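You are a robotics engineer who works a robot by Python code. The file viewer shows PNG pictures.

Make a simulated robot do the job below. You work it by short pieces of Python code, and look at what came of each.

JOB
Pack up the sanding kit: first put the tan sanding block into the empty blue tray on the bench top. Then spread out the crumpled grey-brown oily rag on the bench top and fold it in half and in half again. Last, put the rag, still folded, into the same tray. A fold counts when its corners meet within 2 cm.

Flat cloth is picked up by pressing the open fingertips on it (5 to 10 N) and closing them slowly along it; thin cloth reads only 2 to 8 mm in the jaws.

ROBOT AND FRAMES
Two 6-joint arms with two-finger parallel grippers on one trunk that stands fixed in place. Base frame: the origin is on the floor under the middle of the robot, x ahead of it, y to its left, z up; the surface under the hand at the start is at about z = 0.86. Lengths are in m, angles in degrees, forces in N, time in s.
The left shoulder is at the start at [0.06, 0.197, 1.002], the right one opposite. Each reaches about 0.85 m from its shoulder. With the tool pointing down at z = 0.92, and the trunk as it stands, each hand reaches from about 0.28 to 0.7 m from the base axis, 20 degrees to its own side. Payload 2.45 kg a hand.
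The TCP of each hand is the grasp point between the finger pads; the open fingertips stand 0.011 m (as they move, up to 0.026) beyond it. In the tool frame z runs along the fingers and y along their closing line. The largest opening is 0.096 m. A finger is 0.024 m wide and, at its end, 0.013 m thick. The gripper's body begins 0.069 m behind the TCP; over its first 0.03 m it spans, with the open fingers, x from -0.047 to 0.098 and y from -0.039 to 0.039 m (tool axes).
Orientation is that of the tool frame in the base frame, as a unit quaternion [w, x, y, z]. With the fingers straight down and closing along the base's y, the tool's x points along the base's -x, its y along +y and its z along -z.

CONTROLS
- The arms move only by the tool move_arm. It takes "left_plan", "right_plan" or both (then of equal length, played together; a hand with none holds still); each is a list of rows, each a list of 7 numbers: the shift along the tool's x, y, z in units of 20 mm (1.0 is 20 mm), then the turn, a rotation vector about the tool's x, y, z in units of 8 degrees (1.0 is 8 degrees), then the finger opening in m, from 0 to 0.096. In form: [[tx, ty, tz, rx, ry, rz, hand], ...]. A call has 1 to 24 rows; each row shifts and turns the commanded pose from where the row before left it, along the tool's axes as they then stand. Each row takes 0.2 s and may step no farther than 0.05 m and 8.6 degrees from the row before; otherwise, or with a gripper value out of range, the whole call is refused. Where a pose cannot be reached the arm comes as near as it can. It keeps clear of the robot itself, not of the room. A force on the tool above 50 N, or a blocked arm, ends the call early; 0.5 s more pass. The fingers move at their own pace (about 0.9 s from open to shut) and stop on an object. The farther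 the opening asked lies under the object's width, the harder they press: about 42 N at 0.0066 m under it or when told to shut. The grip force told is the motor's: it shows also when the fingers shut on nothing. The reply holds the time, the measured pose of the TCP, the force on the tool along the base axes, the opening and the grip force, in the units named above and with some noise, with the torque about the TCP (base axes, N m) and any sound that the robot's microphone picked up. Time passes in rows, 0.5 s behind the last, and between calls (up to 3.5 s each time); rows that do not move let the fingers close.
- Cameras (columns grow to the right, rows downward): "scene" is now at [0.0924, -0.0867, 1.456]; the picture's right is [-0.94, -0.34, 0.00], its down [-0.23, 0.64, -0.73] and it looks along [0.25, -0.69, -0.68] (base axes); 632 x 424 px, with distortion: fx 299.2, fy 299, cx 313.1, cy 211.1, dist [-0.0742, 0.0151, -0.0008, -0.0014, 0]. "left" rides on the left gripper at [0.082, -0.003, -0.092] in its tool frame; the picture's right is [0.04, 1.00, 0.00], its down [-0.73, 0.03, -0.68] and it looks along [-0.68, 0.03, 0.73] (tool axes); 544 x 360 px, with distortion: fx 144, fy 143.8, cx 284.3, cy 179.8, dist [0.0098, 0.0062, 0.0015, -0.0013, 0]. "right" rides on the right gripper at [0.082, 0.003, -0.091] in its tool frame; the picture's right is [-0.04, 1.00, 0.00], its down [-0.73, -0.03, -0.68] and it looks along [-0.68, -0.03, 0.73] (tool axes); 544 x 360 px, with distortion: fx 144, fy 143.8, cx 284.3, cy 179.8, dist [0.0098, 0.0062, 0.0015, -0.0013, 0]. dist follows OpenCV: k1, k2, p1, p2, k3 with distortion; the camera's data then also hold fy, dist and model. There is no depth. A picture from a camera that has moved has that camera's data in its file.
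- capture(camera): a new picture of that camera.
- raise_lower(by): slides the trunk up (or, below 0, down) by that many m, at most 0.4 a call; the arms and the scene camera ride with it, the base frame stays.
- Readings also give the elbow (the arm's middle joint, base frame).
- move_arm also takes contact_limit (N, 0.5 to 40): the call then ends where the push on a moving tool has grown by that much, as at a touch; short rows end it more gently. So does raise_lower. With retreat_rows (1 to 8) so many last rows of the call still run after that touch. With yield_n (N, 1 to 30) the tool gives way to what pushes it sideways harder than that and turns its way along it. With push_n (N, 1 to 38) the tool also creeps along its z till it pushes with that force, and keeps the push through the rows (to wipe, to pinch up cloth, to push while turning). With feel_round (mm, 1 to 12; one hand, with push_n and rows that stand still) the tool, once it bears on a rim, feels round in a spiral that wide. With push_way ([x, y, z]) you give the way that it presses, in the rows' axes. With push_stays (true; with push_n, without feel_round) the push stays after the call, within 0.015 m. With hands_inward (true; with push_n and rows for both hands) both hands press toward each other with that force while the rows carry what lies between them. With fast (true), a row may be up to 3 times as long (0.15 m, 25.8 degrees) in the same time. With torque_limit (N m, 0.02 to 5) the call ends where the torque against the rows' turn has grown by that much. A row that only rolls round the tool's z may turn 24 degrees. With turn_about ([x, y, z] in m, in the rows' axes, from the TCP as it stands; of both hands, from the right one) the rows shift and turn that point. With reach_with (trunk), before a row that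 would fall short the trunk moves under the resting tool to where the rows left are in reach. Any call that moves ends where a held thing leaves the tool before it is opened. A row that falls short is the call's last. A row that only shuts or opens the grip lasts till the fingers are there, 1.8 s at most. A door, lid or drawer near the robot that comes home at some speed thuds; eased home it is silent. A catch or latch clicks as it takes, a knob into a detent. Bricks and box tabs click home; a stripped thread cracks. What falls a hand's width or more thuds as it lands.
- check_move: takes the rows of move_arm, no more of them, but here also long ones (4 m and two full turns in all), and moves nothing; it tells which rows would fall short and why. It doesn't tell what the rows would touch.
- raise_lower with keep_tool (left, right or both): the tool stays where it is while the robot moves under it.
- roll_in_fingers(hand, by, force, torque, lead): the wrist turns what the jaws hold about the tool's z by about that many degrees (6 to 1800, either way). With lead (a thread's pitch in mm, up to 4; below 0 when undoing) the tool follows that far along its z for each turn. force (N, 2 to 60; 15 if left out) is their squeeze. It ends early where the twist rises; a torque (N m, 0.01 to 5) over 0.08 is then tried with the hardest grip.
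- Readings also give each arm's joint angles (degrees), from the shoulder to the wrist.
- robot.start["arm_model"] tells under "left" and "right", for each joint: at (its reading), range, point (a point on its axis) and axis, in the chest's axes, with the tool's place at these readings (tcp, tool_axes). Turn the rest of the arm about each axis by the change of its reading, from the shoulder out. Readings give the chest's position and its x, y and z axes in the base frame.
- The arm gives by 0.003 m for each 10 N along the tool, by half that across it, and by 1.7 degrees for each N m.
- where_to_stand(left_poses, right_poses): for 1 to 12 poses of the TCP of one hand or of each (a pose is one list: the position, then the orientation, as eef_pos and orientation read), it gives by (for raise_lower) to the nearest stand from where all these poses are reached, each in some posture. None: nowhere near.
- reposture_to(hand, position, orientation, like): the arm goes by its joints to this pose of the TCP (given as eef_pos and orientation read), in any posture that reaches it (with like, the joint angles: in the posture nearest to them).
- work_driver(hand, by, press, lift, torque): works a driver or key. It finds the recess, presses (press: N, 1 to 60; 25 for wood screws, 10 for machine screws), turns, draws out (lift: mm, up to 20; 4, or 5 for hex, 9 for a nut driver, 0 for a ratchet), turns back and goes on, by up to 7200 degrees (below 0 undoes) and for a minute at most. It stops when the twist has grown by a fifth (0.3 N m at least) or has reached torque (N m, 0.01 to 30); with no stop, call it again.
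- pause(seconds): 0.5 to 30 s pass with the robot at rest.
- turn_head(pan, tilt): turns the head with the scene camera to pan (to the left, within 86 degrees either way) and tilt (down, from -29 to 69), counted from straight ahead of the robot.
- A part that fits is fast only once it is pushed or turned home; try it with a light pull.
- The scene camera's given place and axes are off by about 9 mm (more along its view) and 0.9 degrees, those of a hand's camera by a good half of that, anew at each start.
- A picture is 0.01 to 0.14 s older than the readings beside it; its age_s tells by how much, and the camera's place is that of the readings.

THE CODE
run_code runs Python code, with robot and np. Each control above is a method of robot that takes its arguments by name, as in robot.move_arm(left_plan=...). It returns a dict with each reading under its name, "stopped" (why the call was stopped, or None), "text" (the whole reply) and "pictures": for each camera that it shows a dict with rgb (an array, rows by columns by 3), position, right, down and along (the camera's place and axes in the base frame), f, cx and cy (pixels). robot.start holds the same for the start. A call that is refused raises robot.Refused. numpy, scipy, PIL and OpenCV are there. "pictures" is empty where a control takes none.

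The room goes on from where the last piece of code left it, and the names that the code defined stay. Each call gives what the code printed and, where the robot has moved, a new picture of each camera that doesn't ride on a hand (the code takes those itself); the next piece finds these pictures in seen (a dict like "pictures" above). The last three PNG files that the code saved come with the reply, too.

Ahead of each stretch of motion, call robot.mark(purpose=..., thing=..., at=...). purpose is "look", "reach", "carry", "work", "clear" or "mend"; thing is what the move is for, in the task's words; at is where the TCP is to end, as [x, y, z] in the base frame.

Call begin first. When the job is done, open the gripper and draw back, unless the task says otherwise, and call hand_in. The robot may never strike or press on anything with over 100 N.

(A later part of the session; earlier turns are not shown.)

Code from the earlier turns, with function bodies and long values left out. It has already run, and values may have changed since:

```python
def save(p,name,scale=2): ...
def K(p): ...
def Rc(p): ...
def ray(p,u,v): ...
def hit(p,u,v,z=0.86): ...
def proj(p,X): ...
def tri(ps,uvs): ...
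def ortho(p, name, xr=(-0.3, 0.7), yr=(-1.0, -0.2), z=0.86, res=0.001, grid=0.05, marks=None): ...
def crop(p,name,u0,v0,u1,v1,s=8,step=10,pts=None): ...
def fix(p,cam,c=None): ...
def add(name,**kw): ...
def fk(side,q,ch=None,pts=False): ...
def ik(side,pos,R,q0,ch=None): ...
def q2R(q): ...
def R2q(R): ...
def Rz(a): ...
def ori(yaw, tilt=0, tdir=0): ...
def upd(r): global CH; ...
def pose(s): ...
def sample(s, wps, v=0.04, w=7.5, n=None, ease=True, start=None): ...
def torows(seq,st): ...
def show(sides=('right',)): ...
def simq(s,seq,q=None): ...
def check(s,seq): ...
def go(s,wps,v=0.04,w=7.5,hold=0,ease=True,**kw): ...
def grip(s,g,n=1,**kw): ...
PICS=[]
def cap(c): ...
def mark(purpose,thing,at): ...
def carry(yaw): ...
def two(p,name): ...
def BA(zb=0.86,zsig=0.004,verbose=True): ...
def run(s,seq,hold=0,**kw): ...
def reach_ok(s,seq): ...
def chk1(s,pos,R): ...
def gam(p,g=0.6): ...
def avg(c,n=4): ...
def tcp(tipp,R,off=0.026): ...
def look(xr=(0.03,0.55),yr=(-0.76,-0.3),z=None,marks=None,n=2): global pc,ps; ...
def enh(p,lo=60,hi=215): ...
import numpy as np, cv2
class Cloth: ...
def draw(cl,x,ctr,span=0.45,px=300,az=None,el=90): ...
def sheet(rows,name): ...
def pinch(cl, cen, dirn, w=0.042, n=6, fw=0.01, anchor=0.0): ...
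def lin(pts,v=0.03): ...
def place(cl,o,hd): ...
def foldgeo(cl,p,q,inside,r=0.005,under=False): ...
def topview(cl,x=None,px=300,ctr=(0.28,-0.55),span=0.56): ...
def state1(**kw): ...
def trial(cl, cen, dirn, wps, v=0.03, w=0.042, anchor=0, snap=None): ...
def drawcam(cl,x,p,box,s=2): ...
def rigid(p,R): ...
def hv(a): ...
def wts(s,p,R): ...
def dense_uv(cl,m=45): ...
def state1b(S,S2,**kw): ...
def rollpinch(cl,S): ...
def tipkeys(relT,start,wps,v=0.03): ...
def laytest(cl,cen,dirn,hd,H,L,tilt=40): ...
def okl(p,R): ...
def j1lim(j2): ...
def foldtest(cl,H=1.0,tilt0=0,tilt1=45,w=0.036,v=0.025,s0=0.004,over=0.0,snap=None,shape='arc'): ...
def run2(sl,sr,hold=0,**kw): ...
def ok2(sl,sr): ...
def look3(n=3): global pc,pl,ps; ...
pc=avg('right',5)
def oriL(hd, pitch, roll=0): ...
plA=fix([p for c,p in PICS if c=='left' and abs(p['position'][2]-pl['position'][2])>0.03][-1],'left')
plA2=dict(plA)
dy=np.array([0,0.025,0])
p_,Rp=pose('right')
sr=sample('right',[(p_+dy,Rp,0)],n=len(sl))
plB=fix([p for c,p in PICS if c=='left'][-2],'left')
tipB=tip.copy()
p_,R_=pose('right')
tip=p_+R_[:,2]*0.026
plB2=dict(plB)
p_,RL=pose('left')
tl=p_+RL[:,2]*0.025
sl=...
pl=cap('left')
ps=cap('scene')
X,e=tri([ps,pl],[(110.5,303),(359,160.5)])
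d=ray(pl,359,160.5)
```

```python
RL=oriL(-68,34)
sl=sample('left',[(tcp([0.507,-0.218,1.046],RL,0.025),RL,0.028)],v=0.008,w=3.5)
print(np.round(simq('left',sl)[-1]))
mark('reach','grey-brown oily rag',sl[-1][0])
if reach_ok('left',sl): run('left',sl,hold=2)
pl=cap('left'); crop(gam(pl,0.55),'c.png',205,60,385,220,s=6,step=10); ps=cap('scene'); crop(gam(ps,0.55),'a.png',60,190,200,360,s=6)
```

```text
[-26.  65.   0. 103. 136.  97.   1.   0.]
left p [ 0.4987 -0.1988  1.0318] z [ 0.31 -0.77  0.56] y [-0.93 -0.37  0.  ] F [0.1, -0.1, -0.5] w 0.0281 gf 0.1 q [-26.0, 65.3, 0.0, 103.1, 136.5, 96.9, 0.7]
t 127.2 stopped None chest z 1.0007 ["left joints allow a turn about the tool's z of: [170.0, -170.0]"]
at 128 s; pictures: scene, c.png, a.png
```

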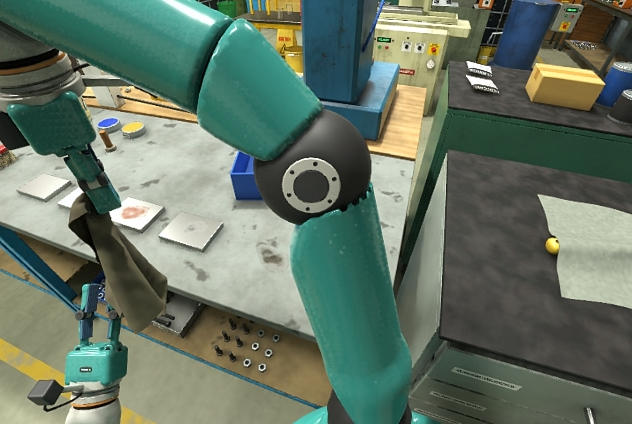

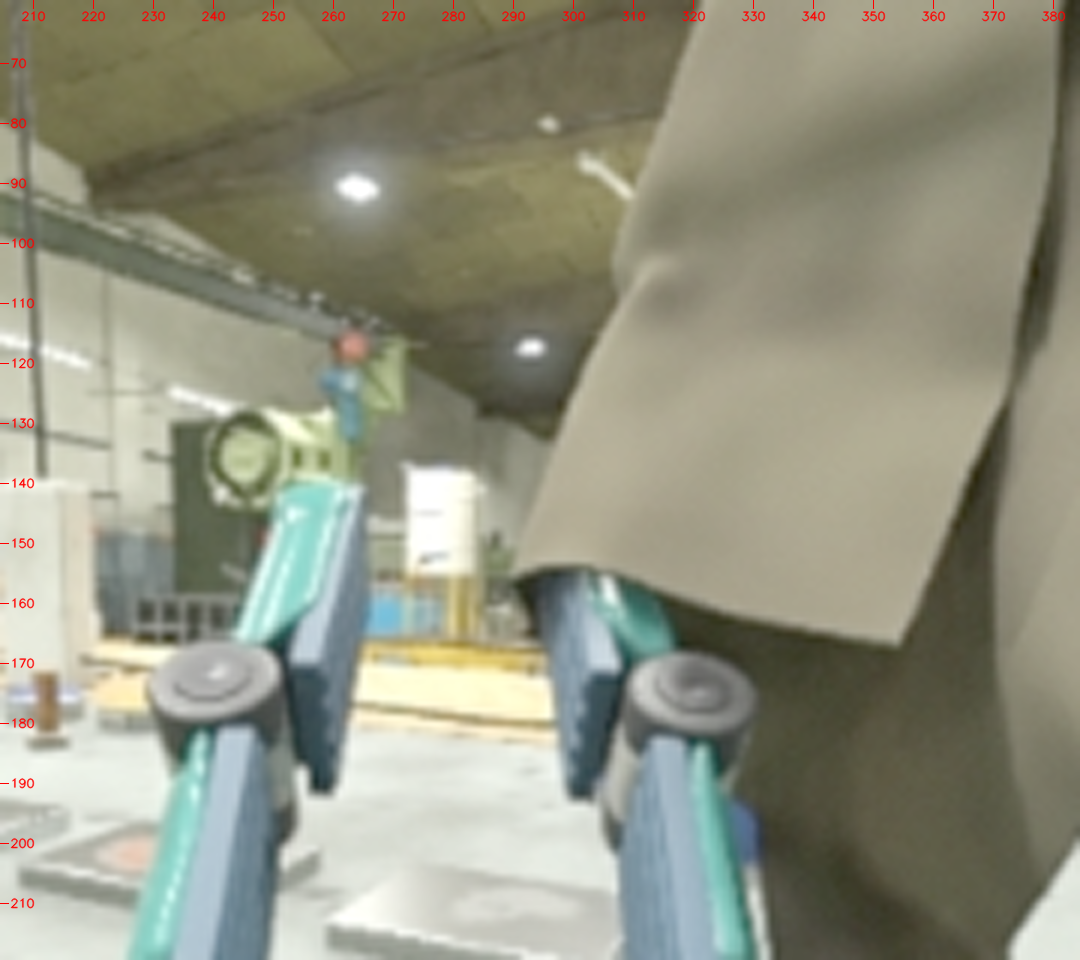

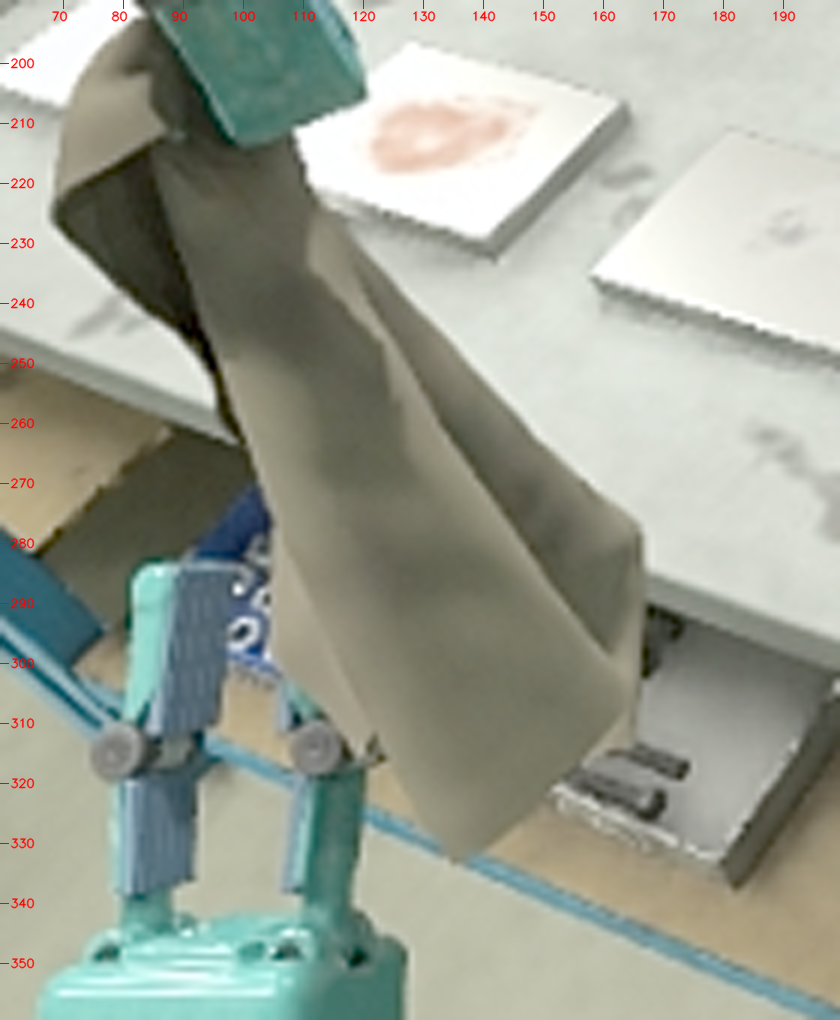

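```python
RL=oriL(-76,38)
sl=sample('left',[(tcp([0.4735,-0.224,1.040],RL,0.025),RL,0.028)],v=0.009,w=3.5)
mark('reach','grey-brown oily rag',sl[-1][0])
if reach_ok('left',sl): run('left',sl,hold=2)
pl=cap('left'); crop(gam(pl,0.55),'c.png',205,60,385,220,s=6,step=10)
```

```text
left p [ 0.4673 -0.2053  1.025 ] z [ 0.19 -0.76  0.62] y [-0.97 -0.24  0.  ] F [0.7, 0.7, -0.1] w 0.0281 gf 0.1 q [-26.3, 68.6, 0.0, 101.9, 130.1, 102.6, 2.5]
t 129.6 stopped None chest z 1.0007 ["left joints allow a turn about the tool's z of: [170.0, -170.0]"]
at 130 s; pictures: scene, c.png
```

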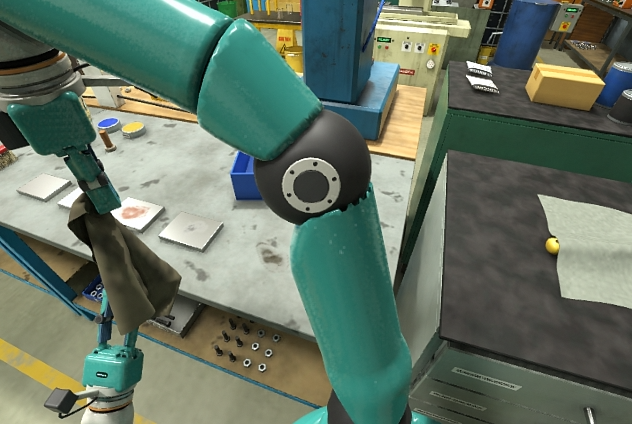

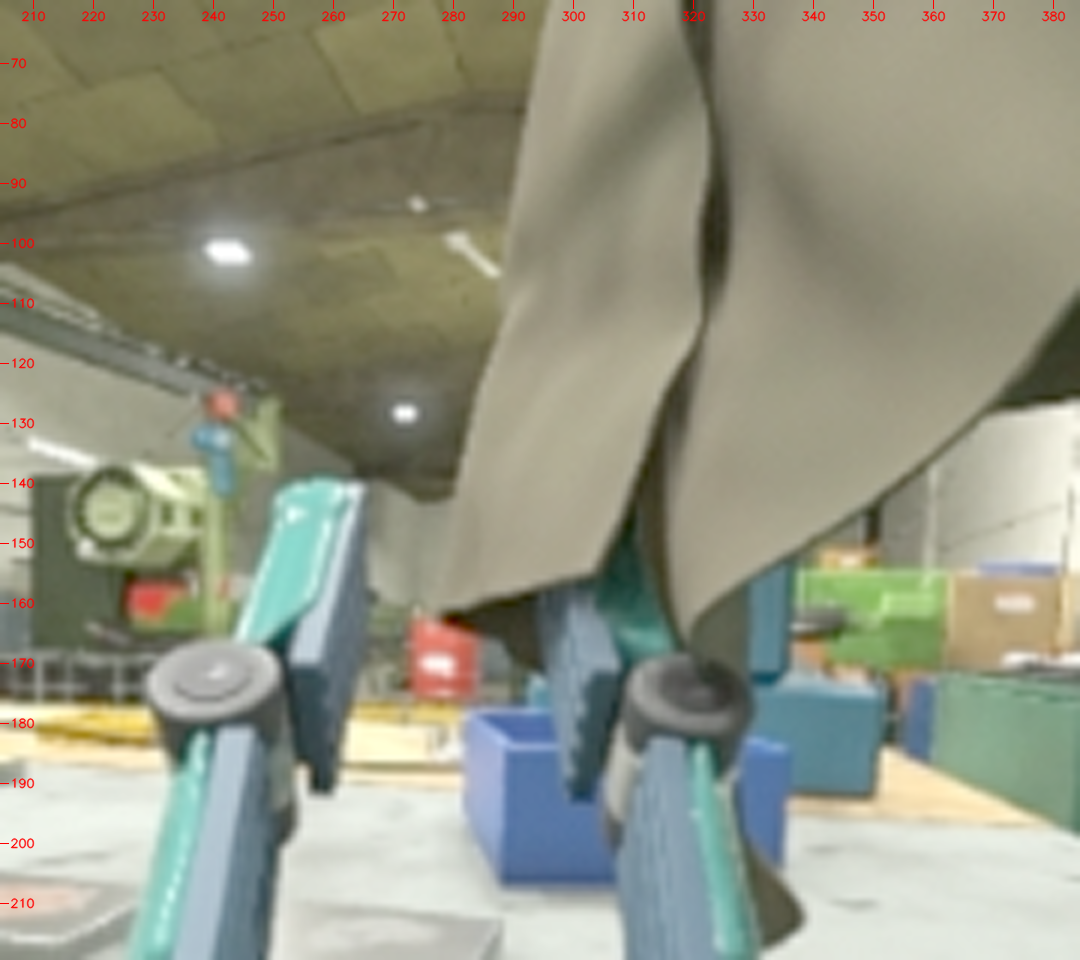

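```python
look3(3)
show(['left','right'])
crop(pl,'l.png',170,60,420,260,4,20)
save(ps,'s.png') if False else None
import inspect
```

```text
left p [ 0.4673 -0.2053  1.025 ] z [ 0.19 -0.76  0.62] y [-0.97 -0.24  0.  ] F [0.7, 0.7, -0.1] w 0.0281 gf 0.1 q [-26.3, 68.6, 0.0, 101.9, 130.1, 102.6, 2.5]
right p [ 0.4174 -0.2522  1.2402] z [ 0.05 -0.01 -1.  ] y [-0.81  0.58 -0.05] F [-0.5, 1.0, -1.2] w 0.0025 gf 42.1 q [-17.5, 12.5, 0.0, 57.1, -22.5, 112.3, -46.0]
t 129.6 stopped None chest z 1.0007 ["left joints allow a turn about the tool's z of: [170.0, -170.0]"]
at 131 s; pictures: r.png, s.png, l.png
```

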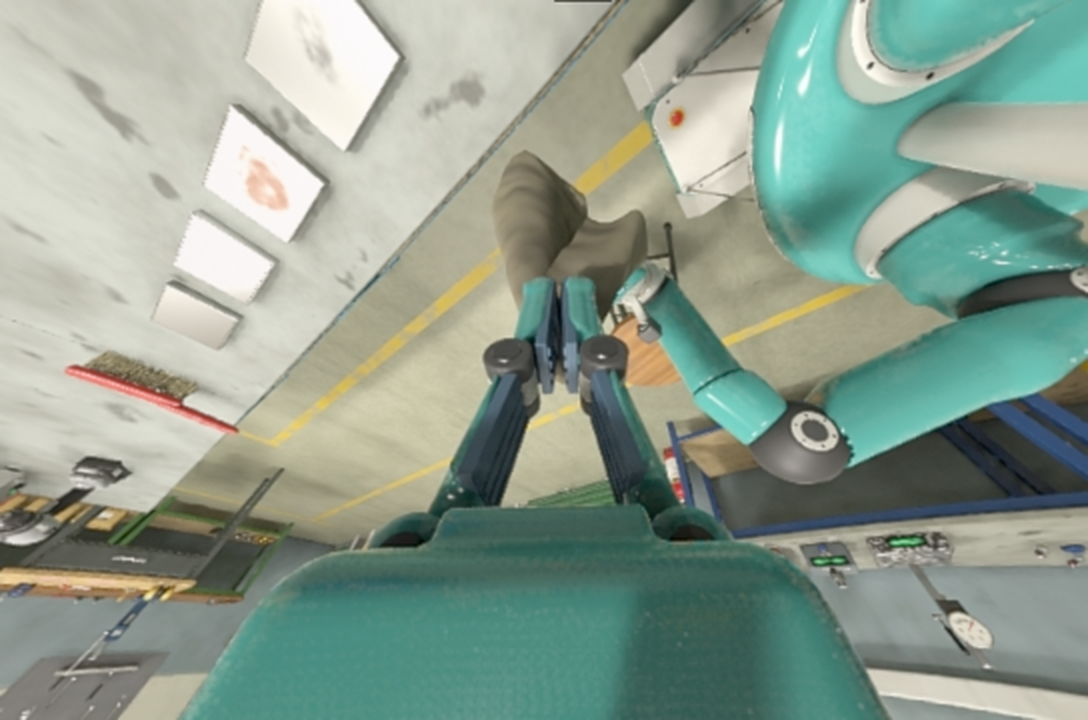

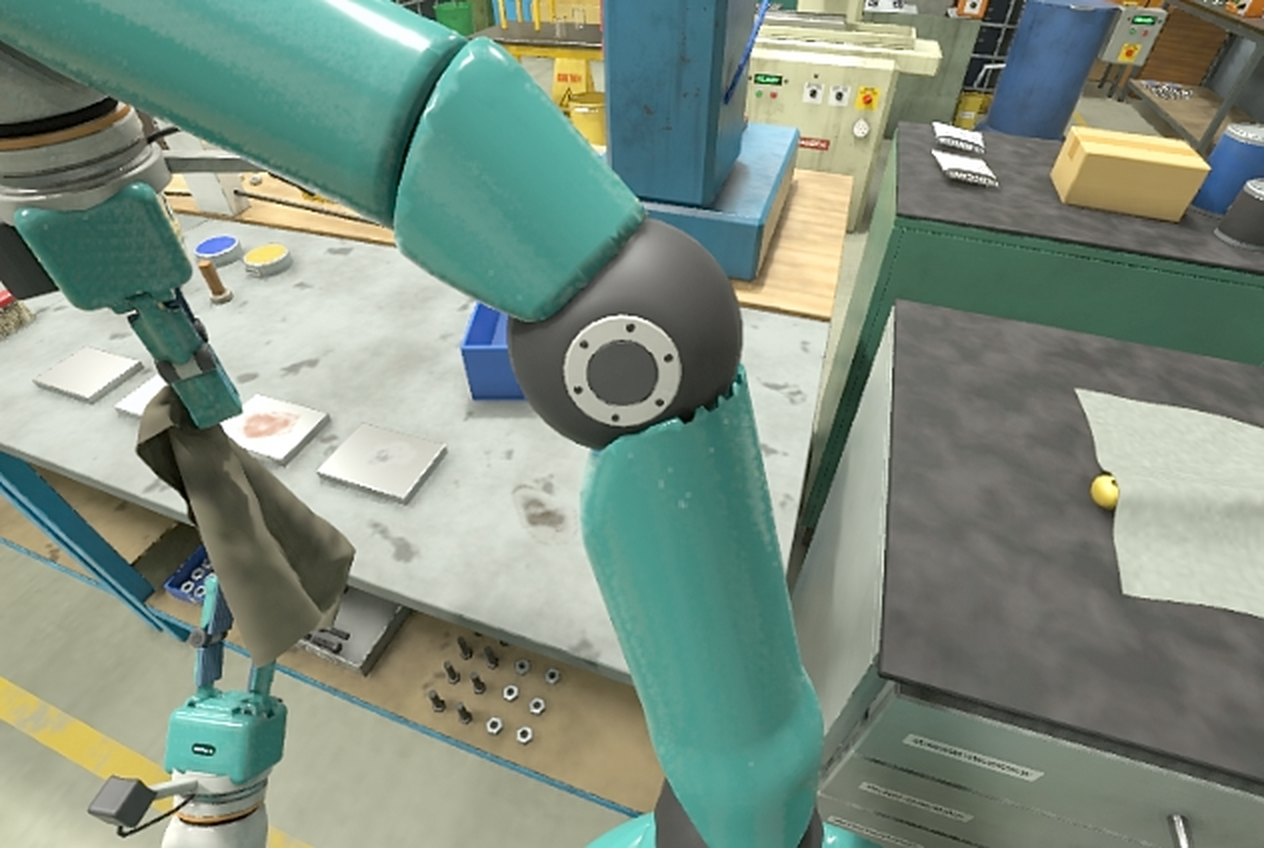

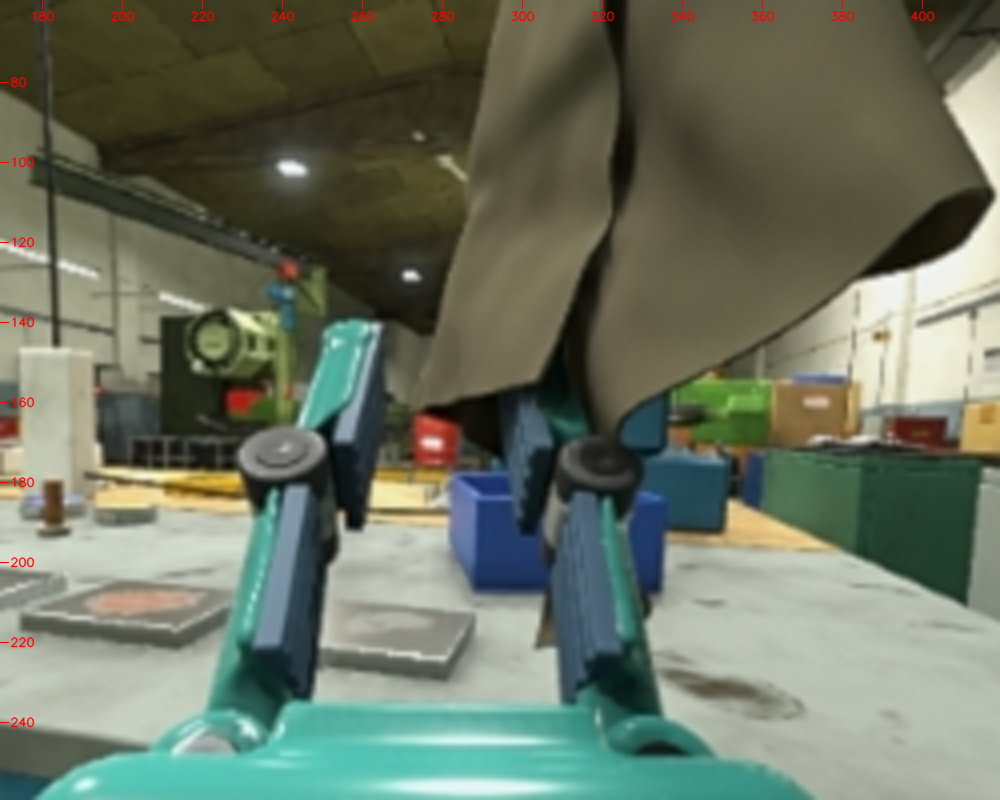

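```python
pl=avg('left',6); ps=avg('scene',4); pc=avg('right',4)
p,R=pose('left')
pts=[]
for y in (-0.014,0.014):
    for x in (-0.012,0.012):
        for z in (0.025,0.0):
            pts.append(proj(pl,p+R@np.array([x,y,z])))
print(np.round(pts,1))
crop(gam(pl,0.55),'l.png',240,115,340,205,10,10,pts)
crop(gam(ps,0.7),'s.png',70,250,190,370,8,10)
crop(gam(pc,0.6),'r.png',240,70,350,180,8,10)
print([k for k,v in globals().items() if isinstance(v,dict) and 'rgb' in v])
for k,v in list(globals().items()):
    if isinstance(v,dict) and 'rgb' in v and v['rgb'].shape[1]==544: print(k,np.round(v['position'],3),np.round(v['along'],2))
```

```text
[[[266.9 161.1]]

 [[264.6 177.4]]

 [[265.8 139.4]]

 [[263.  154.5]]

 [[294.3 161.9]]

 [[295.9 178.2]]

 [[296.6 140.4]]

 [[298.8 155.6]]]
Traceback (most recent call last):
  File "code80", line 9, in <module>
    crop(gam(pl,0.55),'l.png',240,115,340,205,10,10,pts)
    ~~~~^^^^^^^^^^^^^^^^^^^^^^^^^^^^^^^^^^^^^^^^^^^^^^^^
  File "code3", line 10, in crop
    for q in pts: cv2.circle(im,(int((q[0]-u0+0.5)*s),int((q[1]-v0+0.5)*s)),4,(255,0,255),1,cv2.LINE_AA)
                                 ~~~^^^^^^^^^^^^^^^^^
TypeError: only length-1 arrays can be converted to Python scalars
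at 131 s; pictures: none, as the robot has not moved
```

```python
pts=np.array(pts).reshape(-1,2)
crop(gam(pl,0.55),'l.png',240,115,340,205,10,10,pts)
crop(gam(ps,0.7),'s.png',70,250,190,370,8,10)
crop(gam(pc,0.6),'r.png',240,70,350,180,8,10)
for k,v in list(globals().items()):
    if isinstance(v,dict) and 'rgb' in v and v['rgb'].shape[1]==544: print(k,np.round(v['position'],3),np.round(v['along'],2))
```

```text
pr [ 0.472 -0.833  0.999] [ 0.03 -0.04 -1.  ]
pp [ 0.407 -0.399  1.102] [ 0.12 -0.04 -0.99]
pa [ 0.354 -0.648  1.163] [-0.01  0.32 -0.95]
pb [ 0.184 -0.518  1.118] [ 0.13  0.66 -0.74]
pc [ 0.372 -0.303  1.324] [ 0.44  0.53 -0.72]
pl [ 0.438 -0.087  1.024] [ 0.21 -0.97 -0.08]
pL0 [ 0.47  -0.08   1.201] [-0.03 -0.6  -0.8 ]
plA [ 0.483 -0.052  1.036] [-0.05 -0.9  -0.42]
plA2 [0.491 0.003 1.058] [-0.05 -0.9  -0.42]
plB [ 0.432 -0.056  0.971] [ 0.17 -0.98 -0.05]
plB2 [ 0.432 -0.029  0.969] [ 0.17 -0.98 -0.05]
at 131 s; pictures: l.png, s.png, r.png
```

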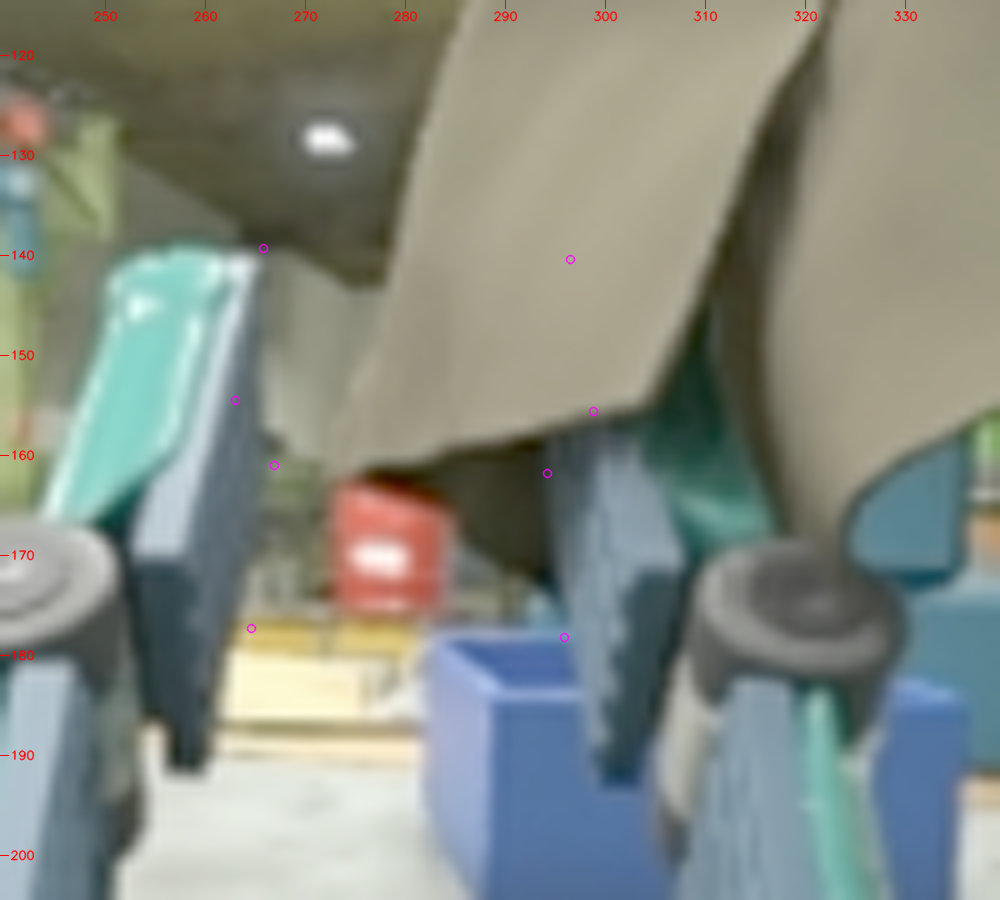

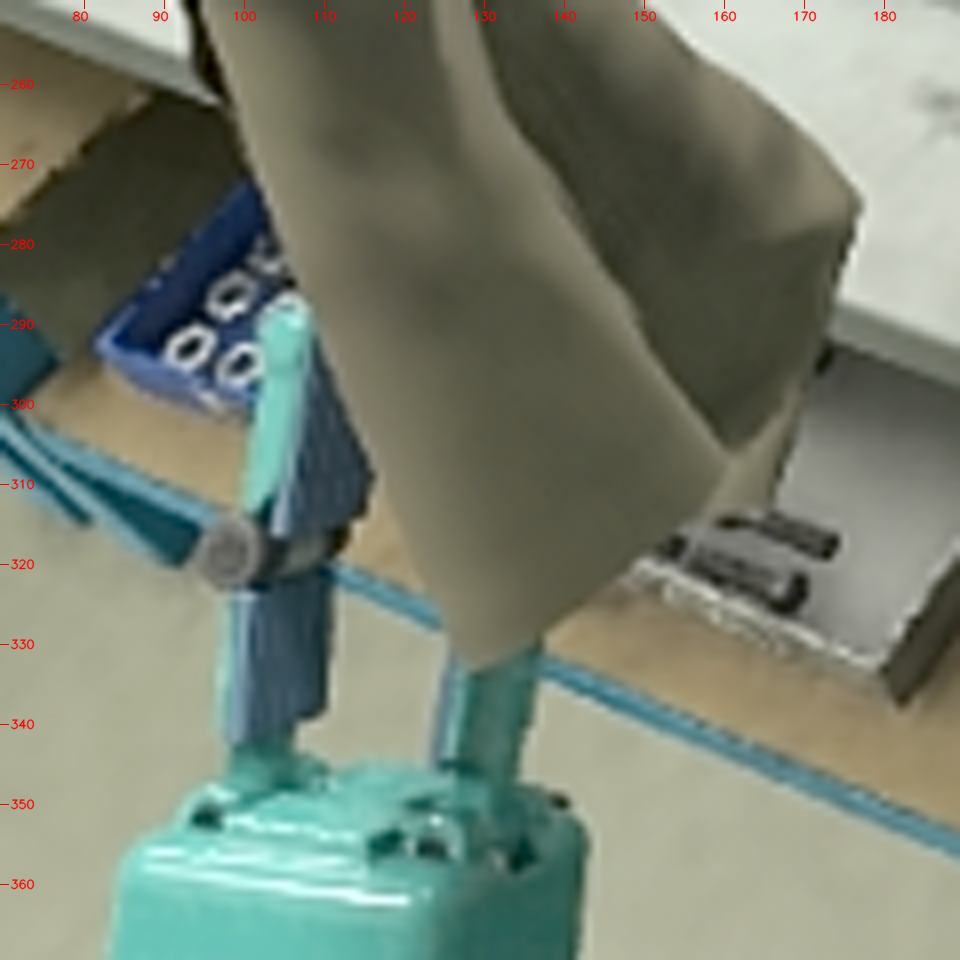

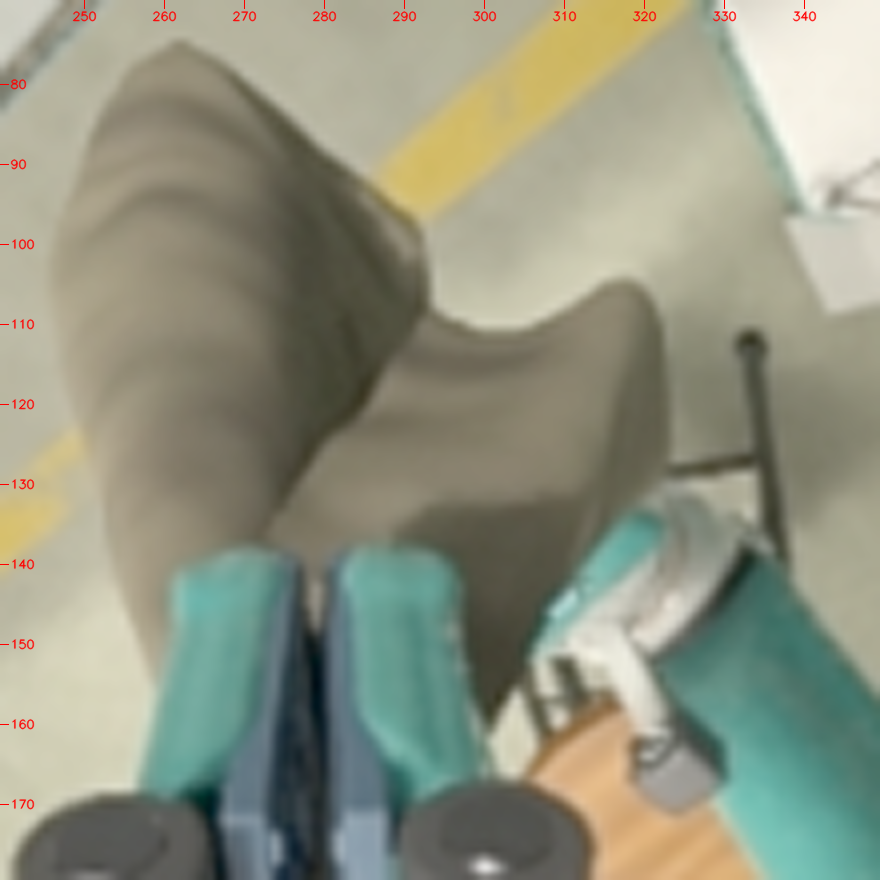

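```python
crop(gam(plB,0.55),'l.png',240,60,380,200,7,10)
crop(gam(plB2,0.55),'s.png',240,60,380,200,7,10)
crop(gam(plA,0.55),'r.png',250,40,420,210,6,10)
```

```text
at 131 s; pictures: l.png, s.png, r.png
```

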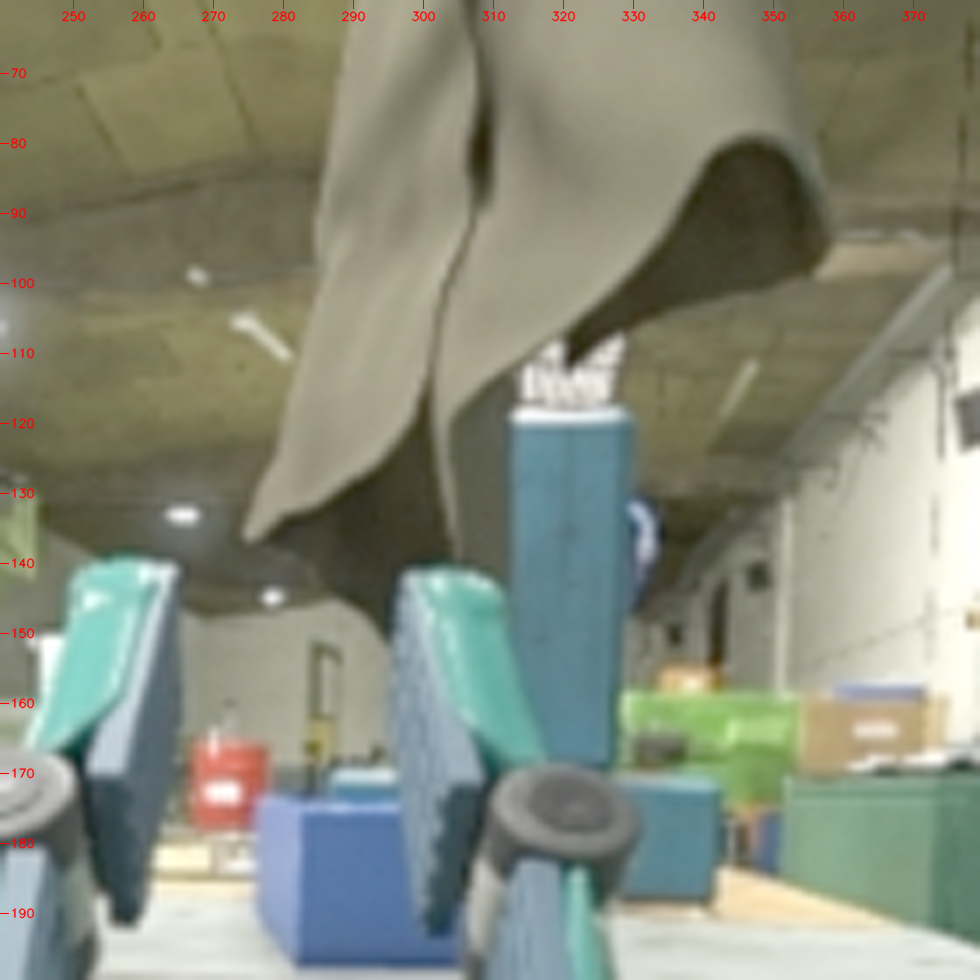

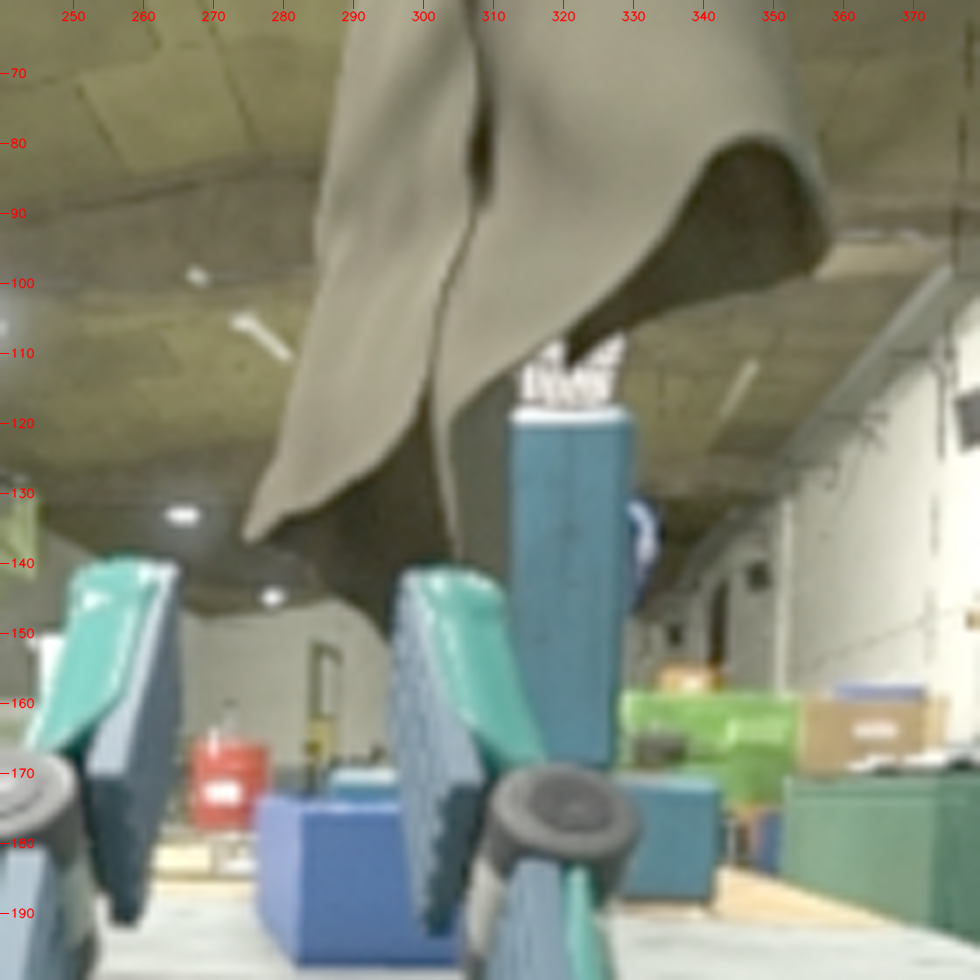

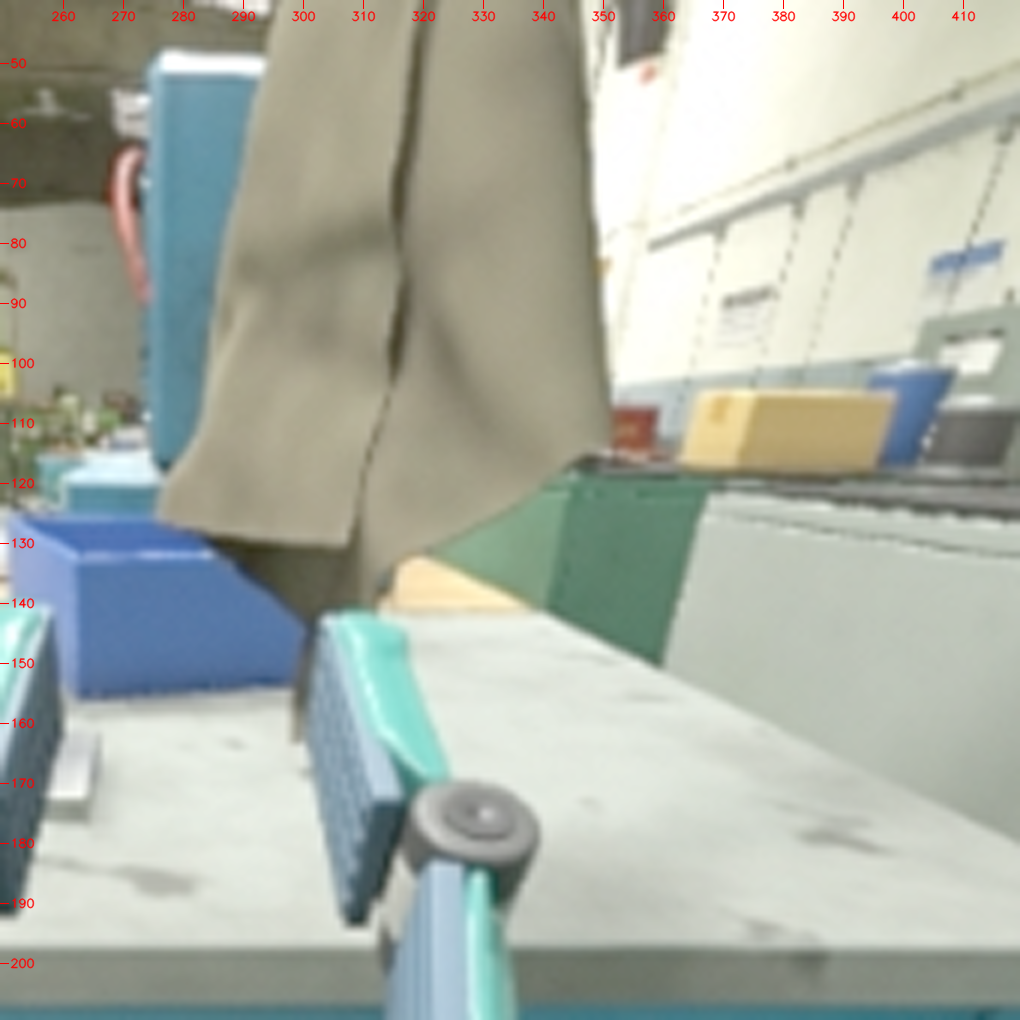

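```python
p,R=pose('left')
for nm,uvs in dict(C=[(307,130),(298,121),(303,155)],W=[(276,126),(274.5,136.5),(272.5,161)],K=[(284,131),(279,134),(279,162)]).items():
    for lab,pics,uv in (('A2B2',[plA2,plB2],uvs[:2]),('B2 now',[plB2,pl],uvs[1:]),('B now',[plB,pl],uvs[1:])):
        X=tri(pics,uv)
        X0=np.array(X[0] if isinstance(X,tuple) else X)
        print(nm,lab,X,'tool',np.round(R.T@(X0-p),4))
```

```text
C A2B2 (array([ 0.44804875, -0.21324067,  1.03535363]), [np.float64(0.0005623079717800873), np.float64(0.0005623079717799197)]) tool [0.0063 0.0206 0.0088]
C B2 now (array([ 0.44944658, -0.21696054,  1.03639186]), [np.float64(0.0005983287448789438), np.float64(0.0005983287448789877)]) tool [0.0047 0.0202 0.0125]
C B now (array([ 0.45055115, -0.24452805,  1.03894104]), [np.float64(0.001973884100490631), np.float64(0.001973884100490658)]) tool [-0.01    0.0258  0.0353]
W A2B2 (array([ 0.49372335, -0.2785098 ,  1.03384659]), [np.float64(0.0013784591698606976), np.float64(0.001378459169860615)]) tool [-0.0408 -0.0078  0.0664]
W B2 now (array([ 0.49583057, -0.27817617,  1.03331645]), [np.float64(0.001059750308937235), np.float64(0.0010597503089371505)]) tool [-0.0414 -0.0099  0.0662]
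W B now (array([ 0.49536925, -0.28945797,  1.03285144]), [np.float64(0.004931068972993902), np.float64(0.004931068972993768)]) tool [-0.0484 -0.0067  0.0744]
K A2B2 (array([ 0.47963405, -0.24799589,  1.02926406]), [np.float64(0.0006642016980605485), np.float64(0.0006642016980607507)]) tool [-0.0241 -0.0016  0.0376]
K B2 now (array([ 0.48231908, -0.25758029,  1.03152375]), [np.float64(3.523308227799371e-05), np.float64(3.523308227808809e-05)]) tool [-0.0284 -0.0018  0.0468]
K B now (array([ 0.48297097, -0.27353103,  1.03160784]), [np.float64(0.0034418024677811284), np.float64(0.0034418024677812424)]) tool [-0.038   0.0014  0.0592]
at 131 s; pictures: none, as the robot has not moved
```

```python
p,R=pose('left')
tg=p+0.011*hv(-52)+np.array([0,0,0.006])
mark('reach','grey-brown oily rag',tg)
print(reach_ok('left',sample('left',[(tg,R,0.028)],v=0.005,ease=False)))
go('left',[(tg,R,0.028)],v=0.005,ease=False,hold=2)
pl=avg('left',5); ps=avg('scene',3)
crop(gam(pl,0.55),'l.png',240,115,340,205,10,10)
crop(gam(ps,0.7),'s.png',70,250,190,370,8,10)
```

```text
True
left p [ 0.4759 -0.2151  1.031 ] z [ 0.19 -0.76  0.62] y [-0.97 -0.24  0.  ] F [0.4, 0.1, -0.1] w 0.0281 gf 0.0 q [-27.2, 68.7, 0.0, 99.4, 131.3, 100.9, 4.3]
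t 132.5 stopped None chest z 1.0007 ["left joints allow a turn about the tool's z of: [170.0, -160.0]"]
at 133 s; pictures: scene, l.png, s.png
```

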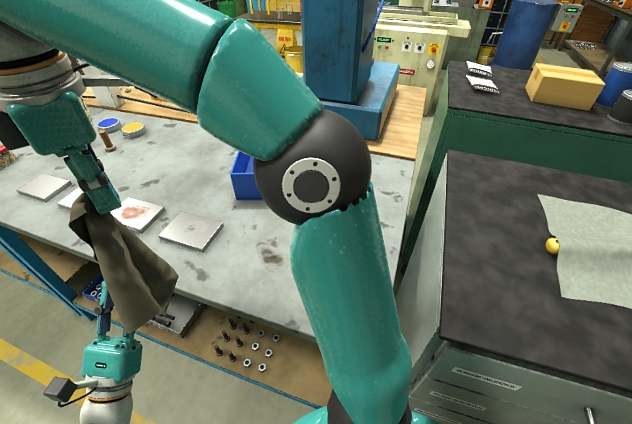

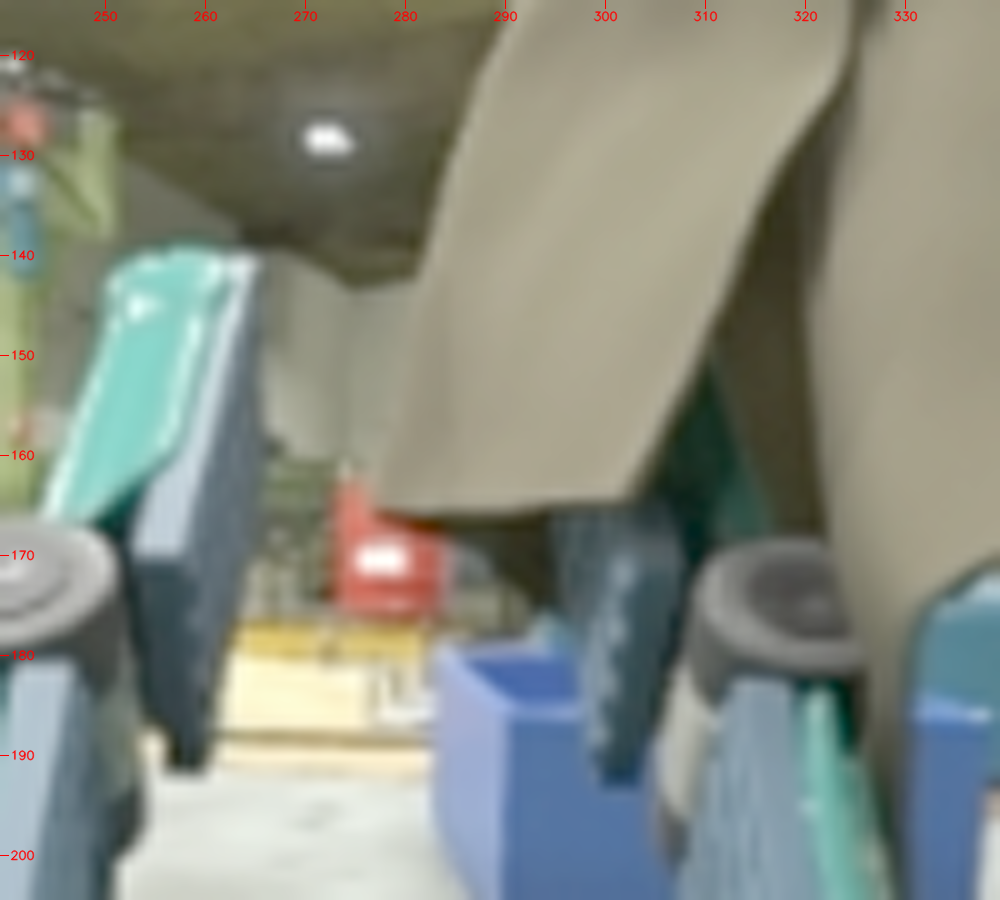

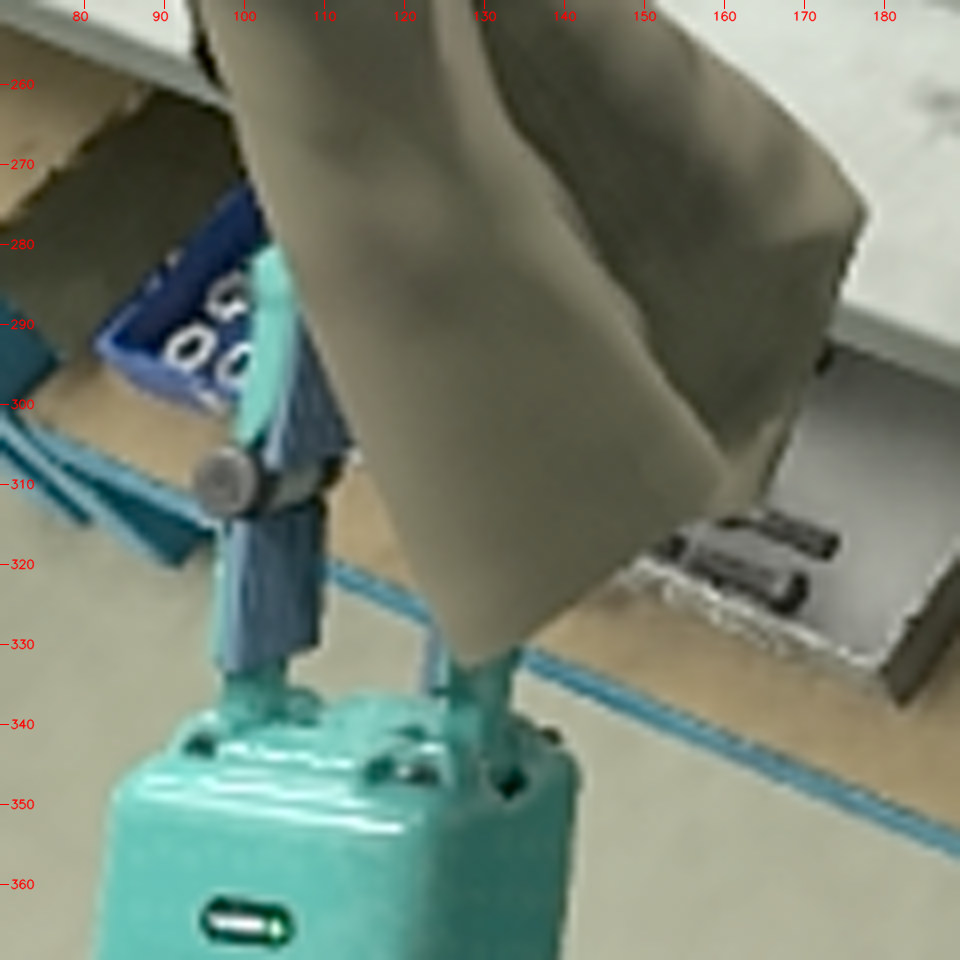

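```python
p,R=pose('left')
mark('reach','grey-brown oily rag',p)
grip('left',0.0)
pl=avg('left',5); ps=avg('scene',3)
crop(gam(pl,0.55),'l.png',220,80,380,220,7,10)
crop(gam(ps,0.7),'s.png',70,250,190,370,8,10)
```

```text
left p [ 0.4756 -0.2154  1.0313] z [ 0.19 -0.76  0.62] y [-0.97 -0.24  0.  ] F [-0.2, 0.3, -0.5] w 0.0014 gf 42.0 q [-27.3, 68.7, 0.0, 99.5, 131.4, 100.9, 4.3]
t 133.7 stopped None chest z 1.0007 ["left joints allow a turn about the tool's z of: [170.0, -160.0]"]
at 134 s; pictures: scene, l.png, s.png
```

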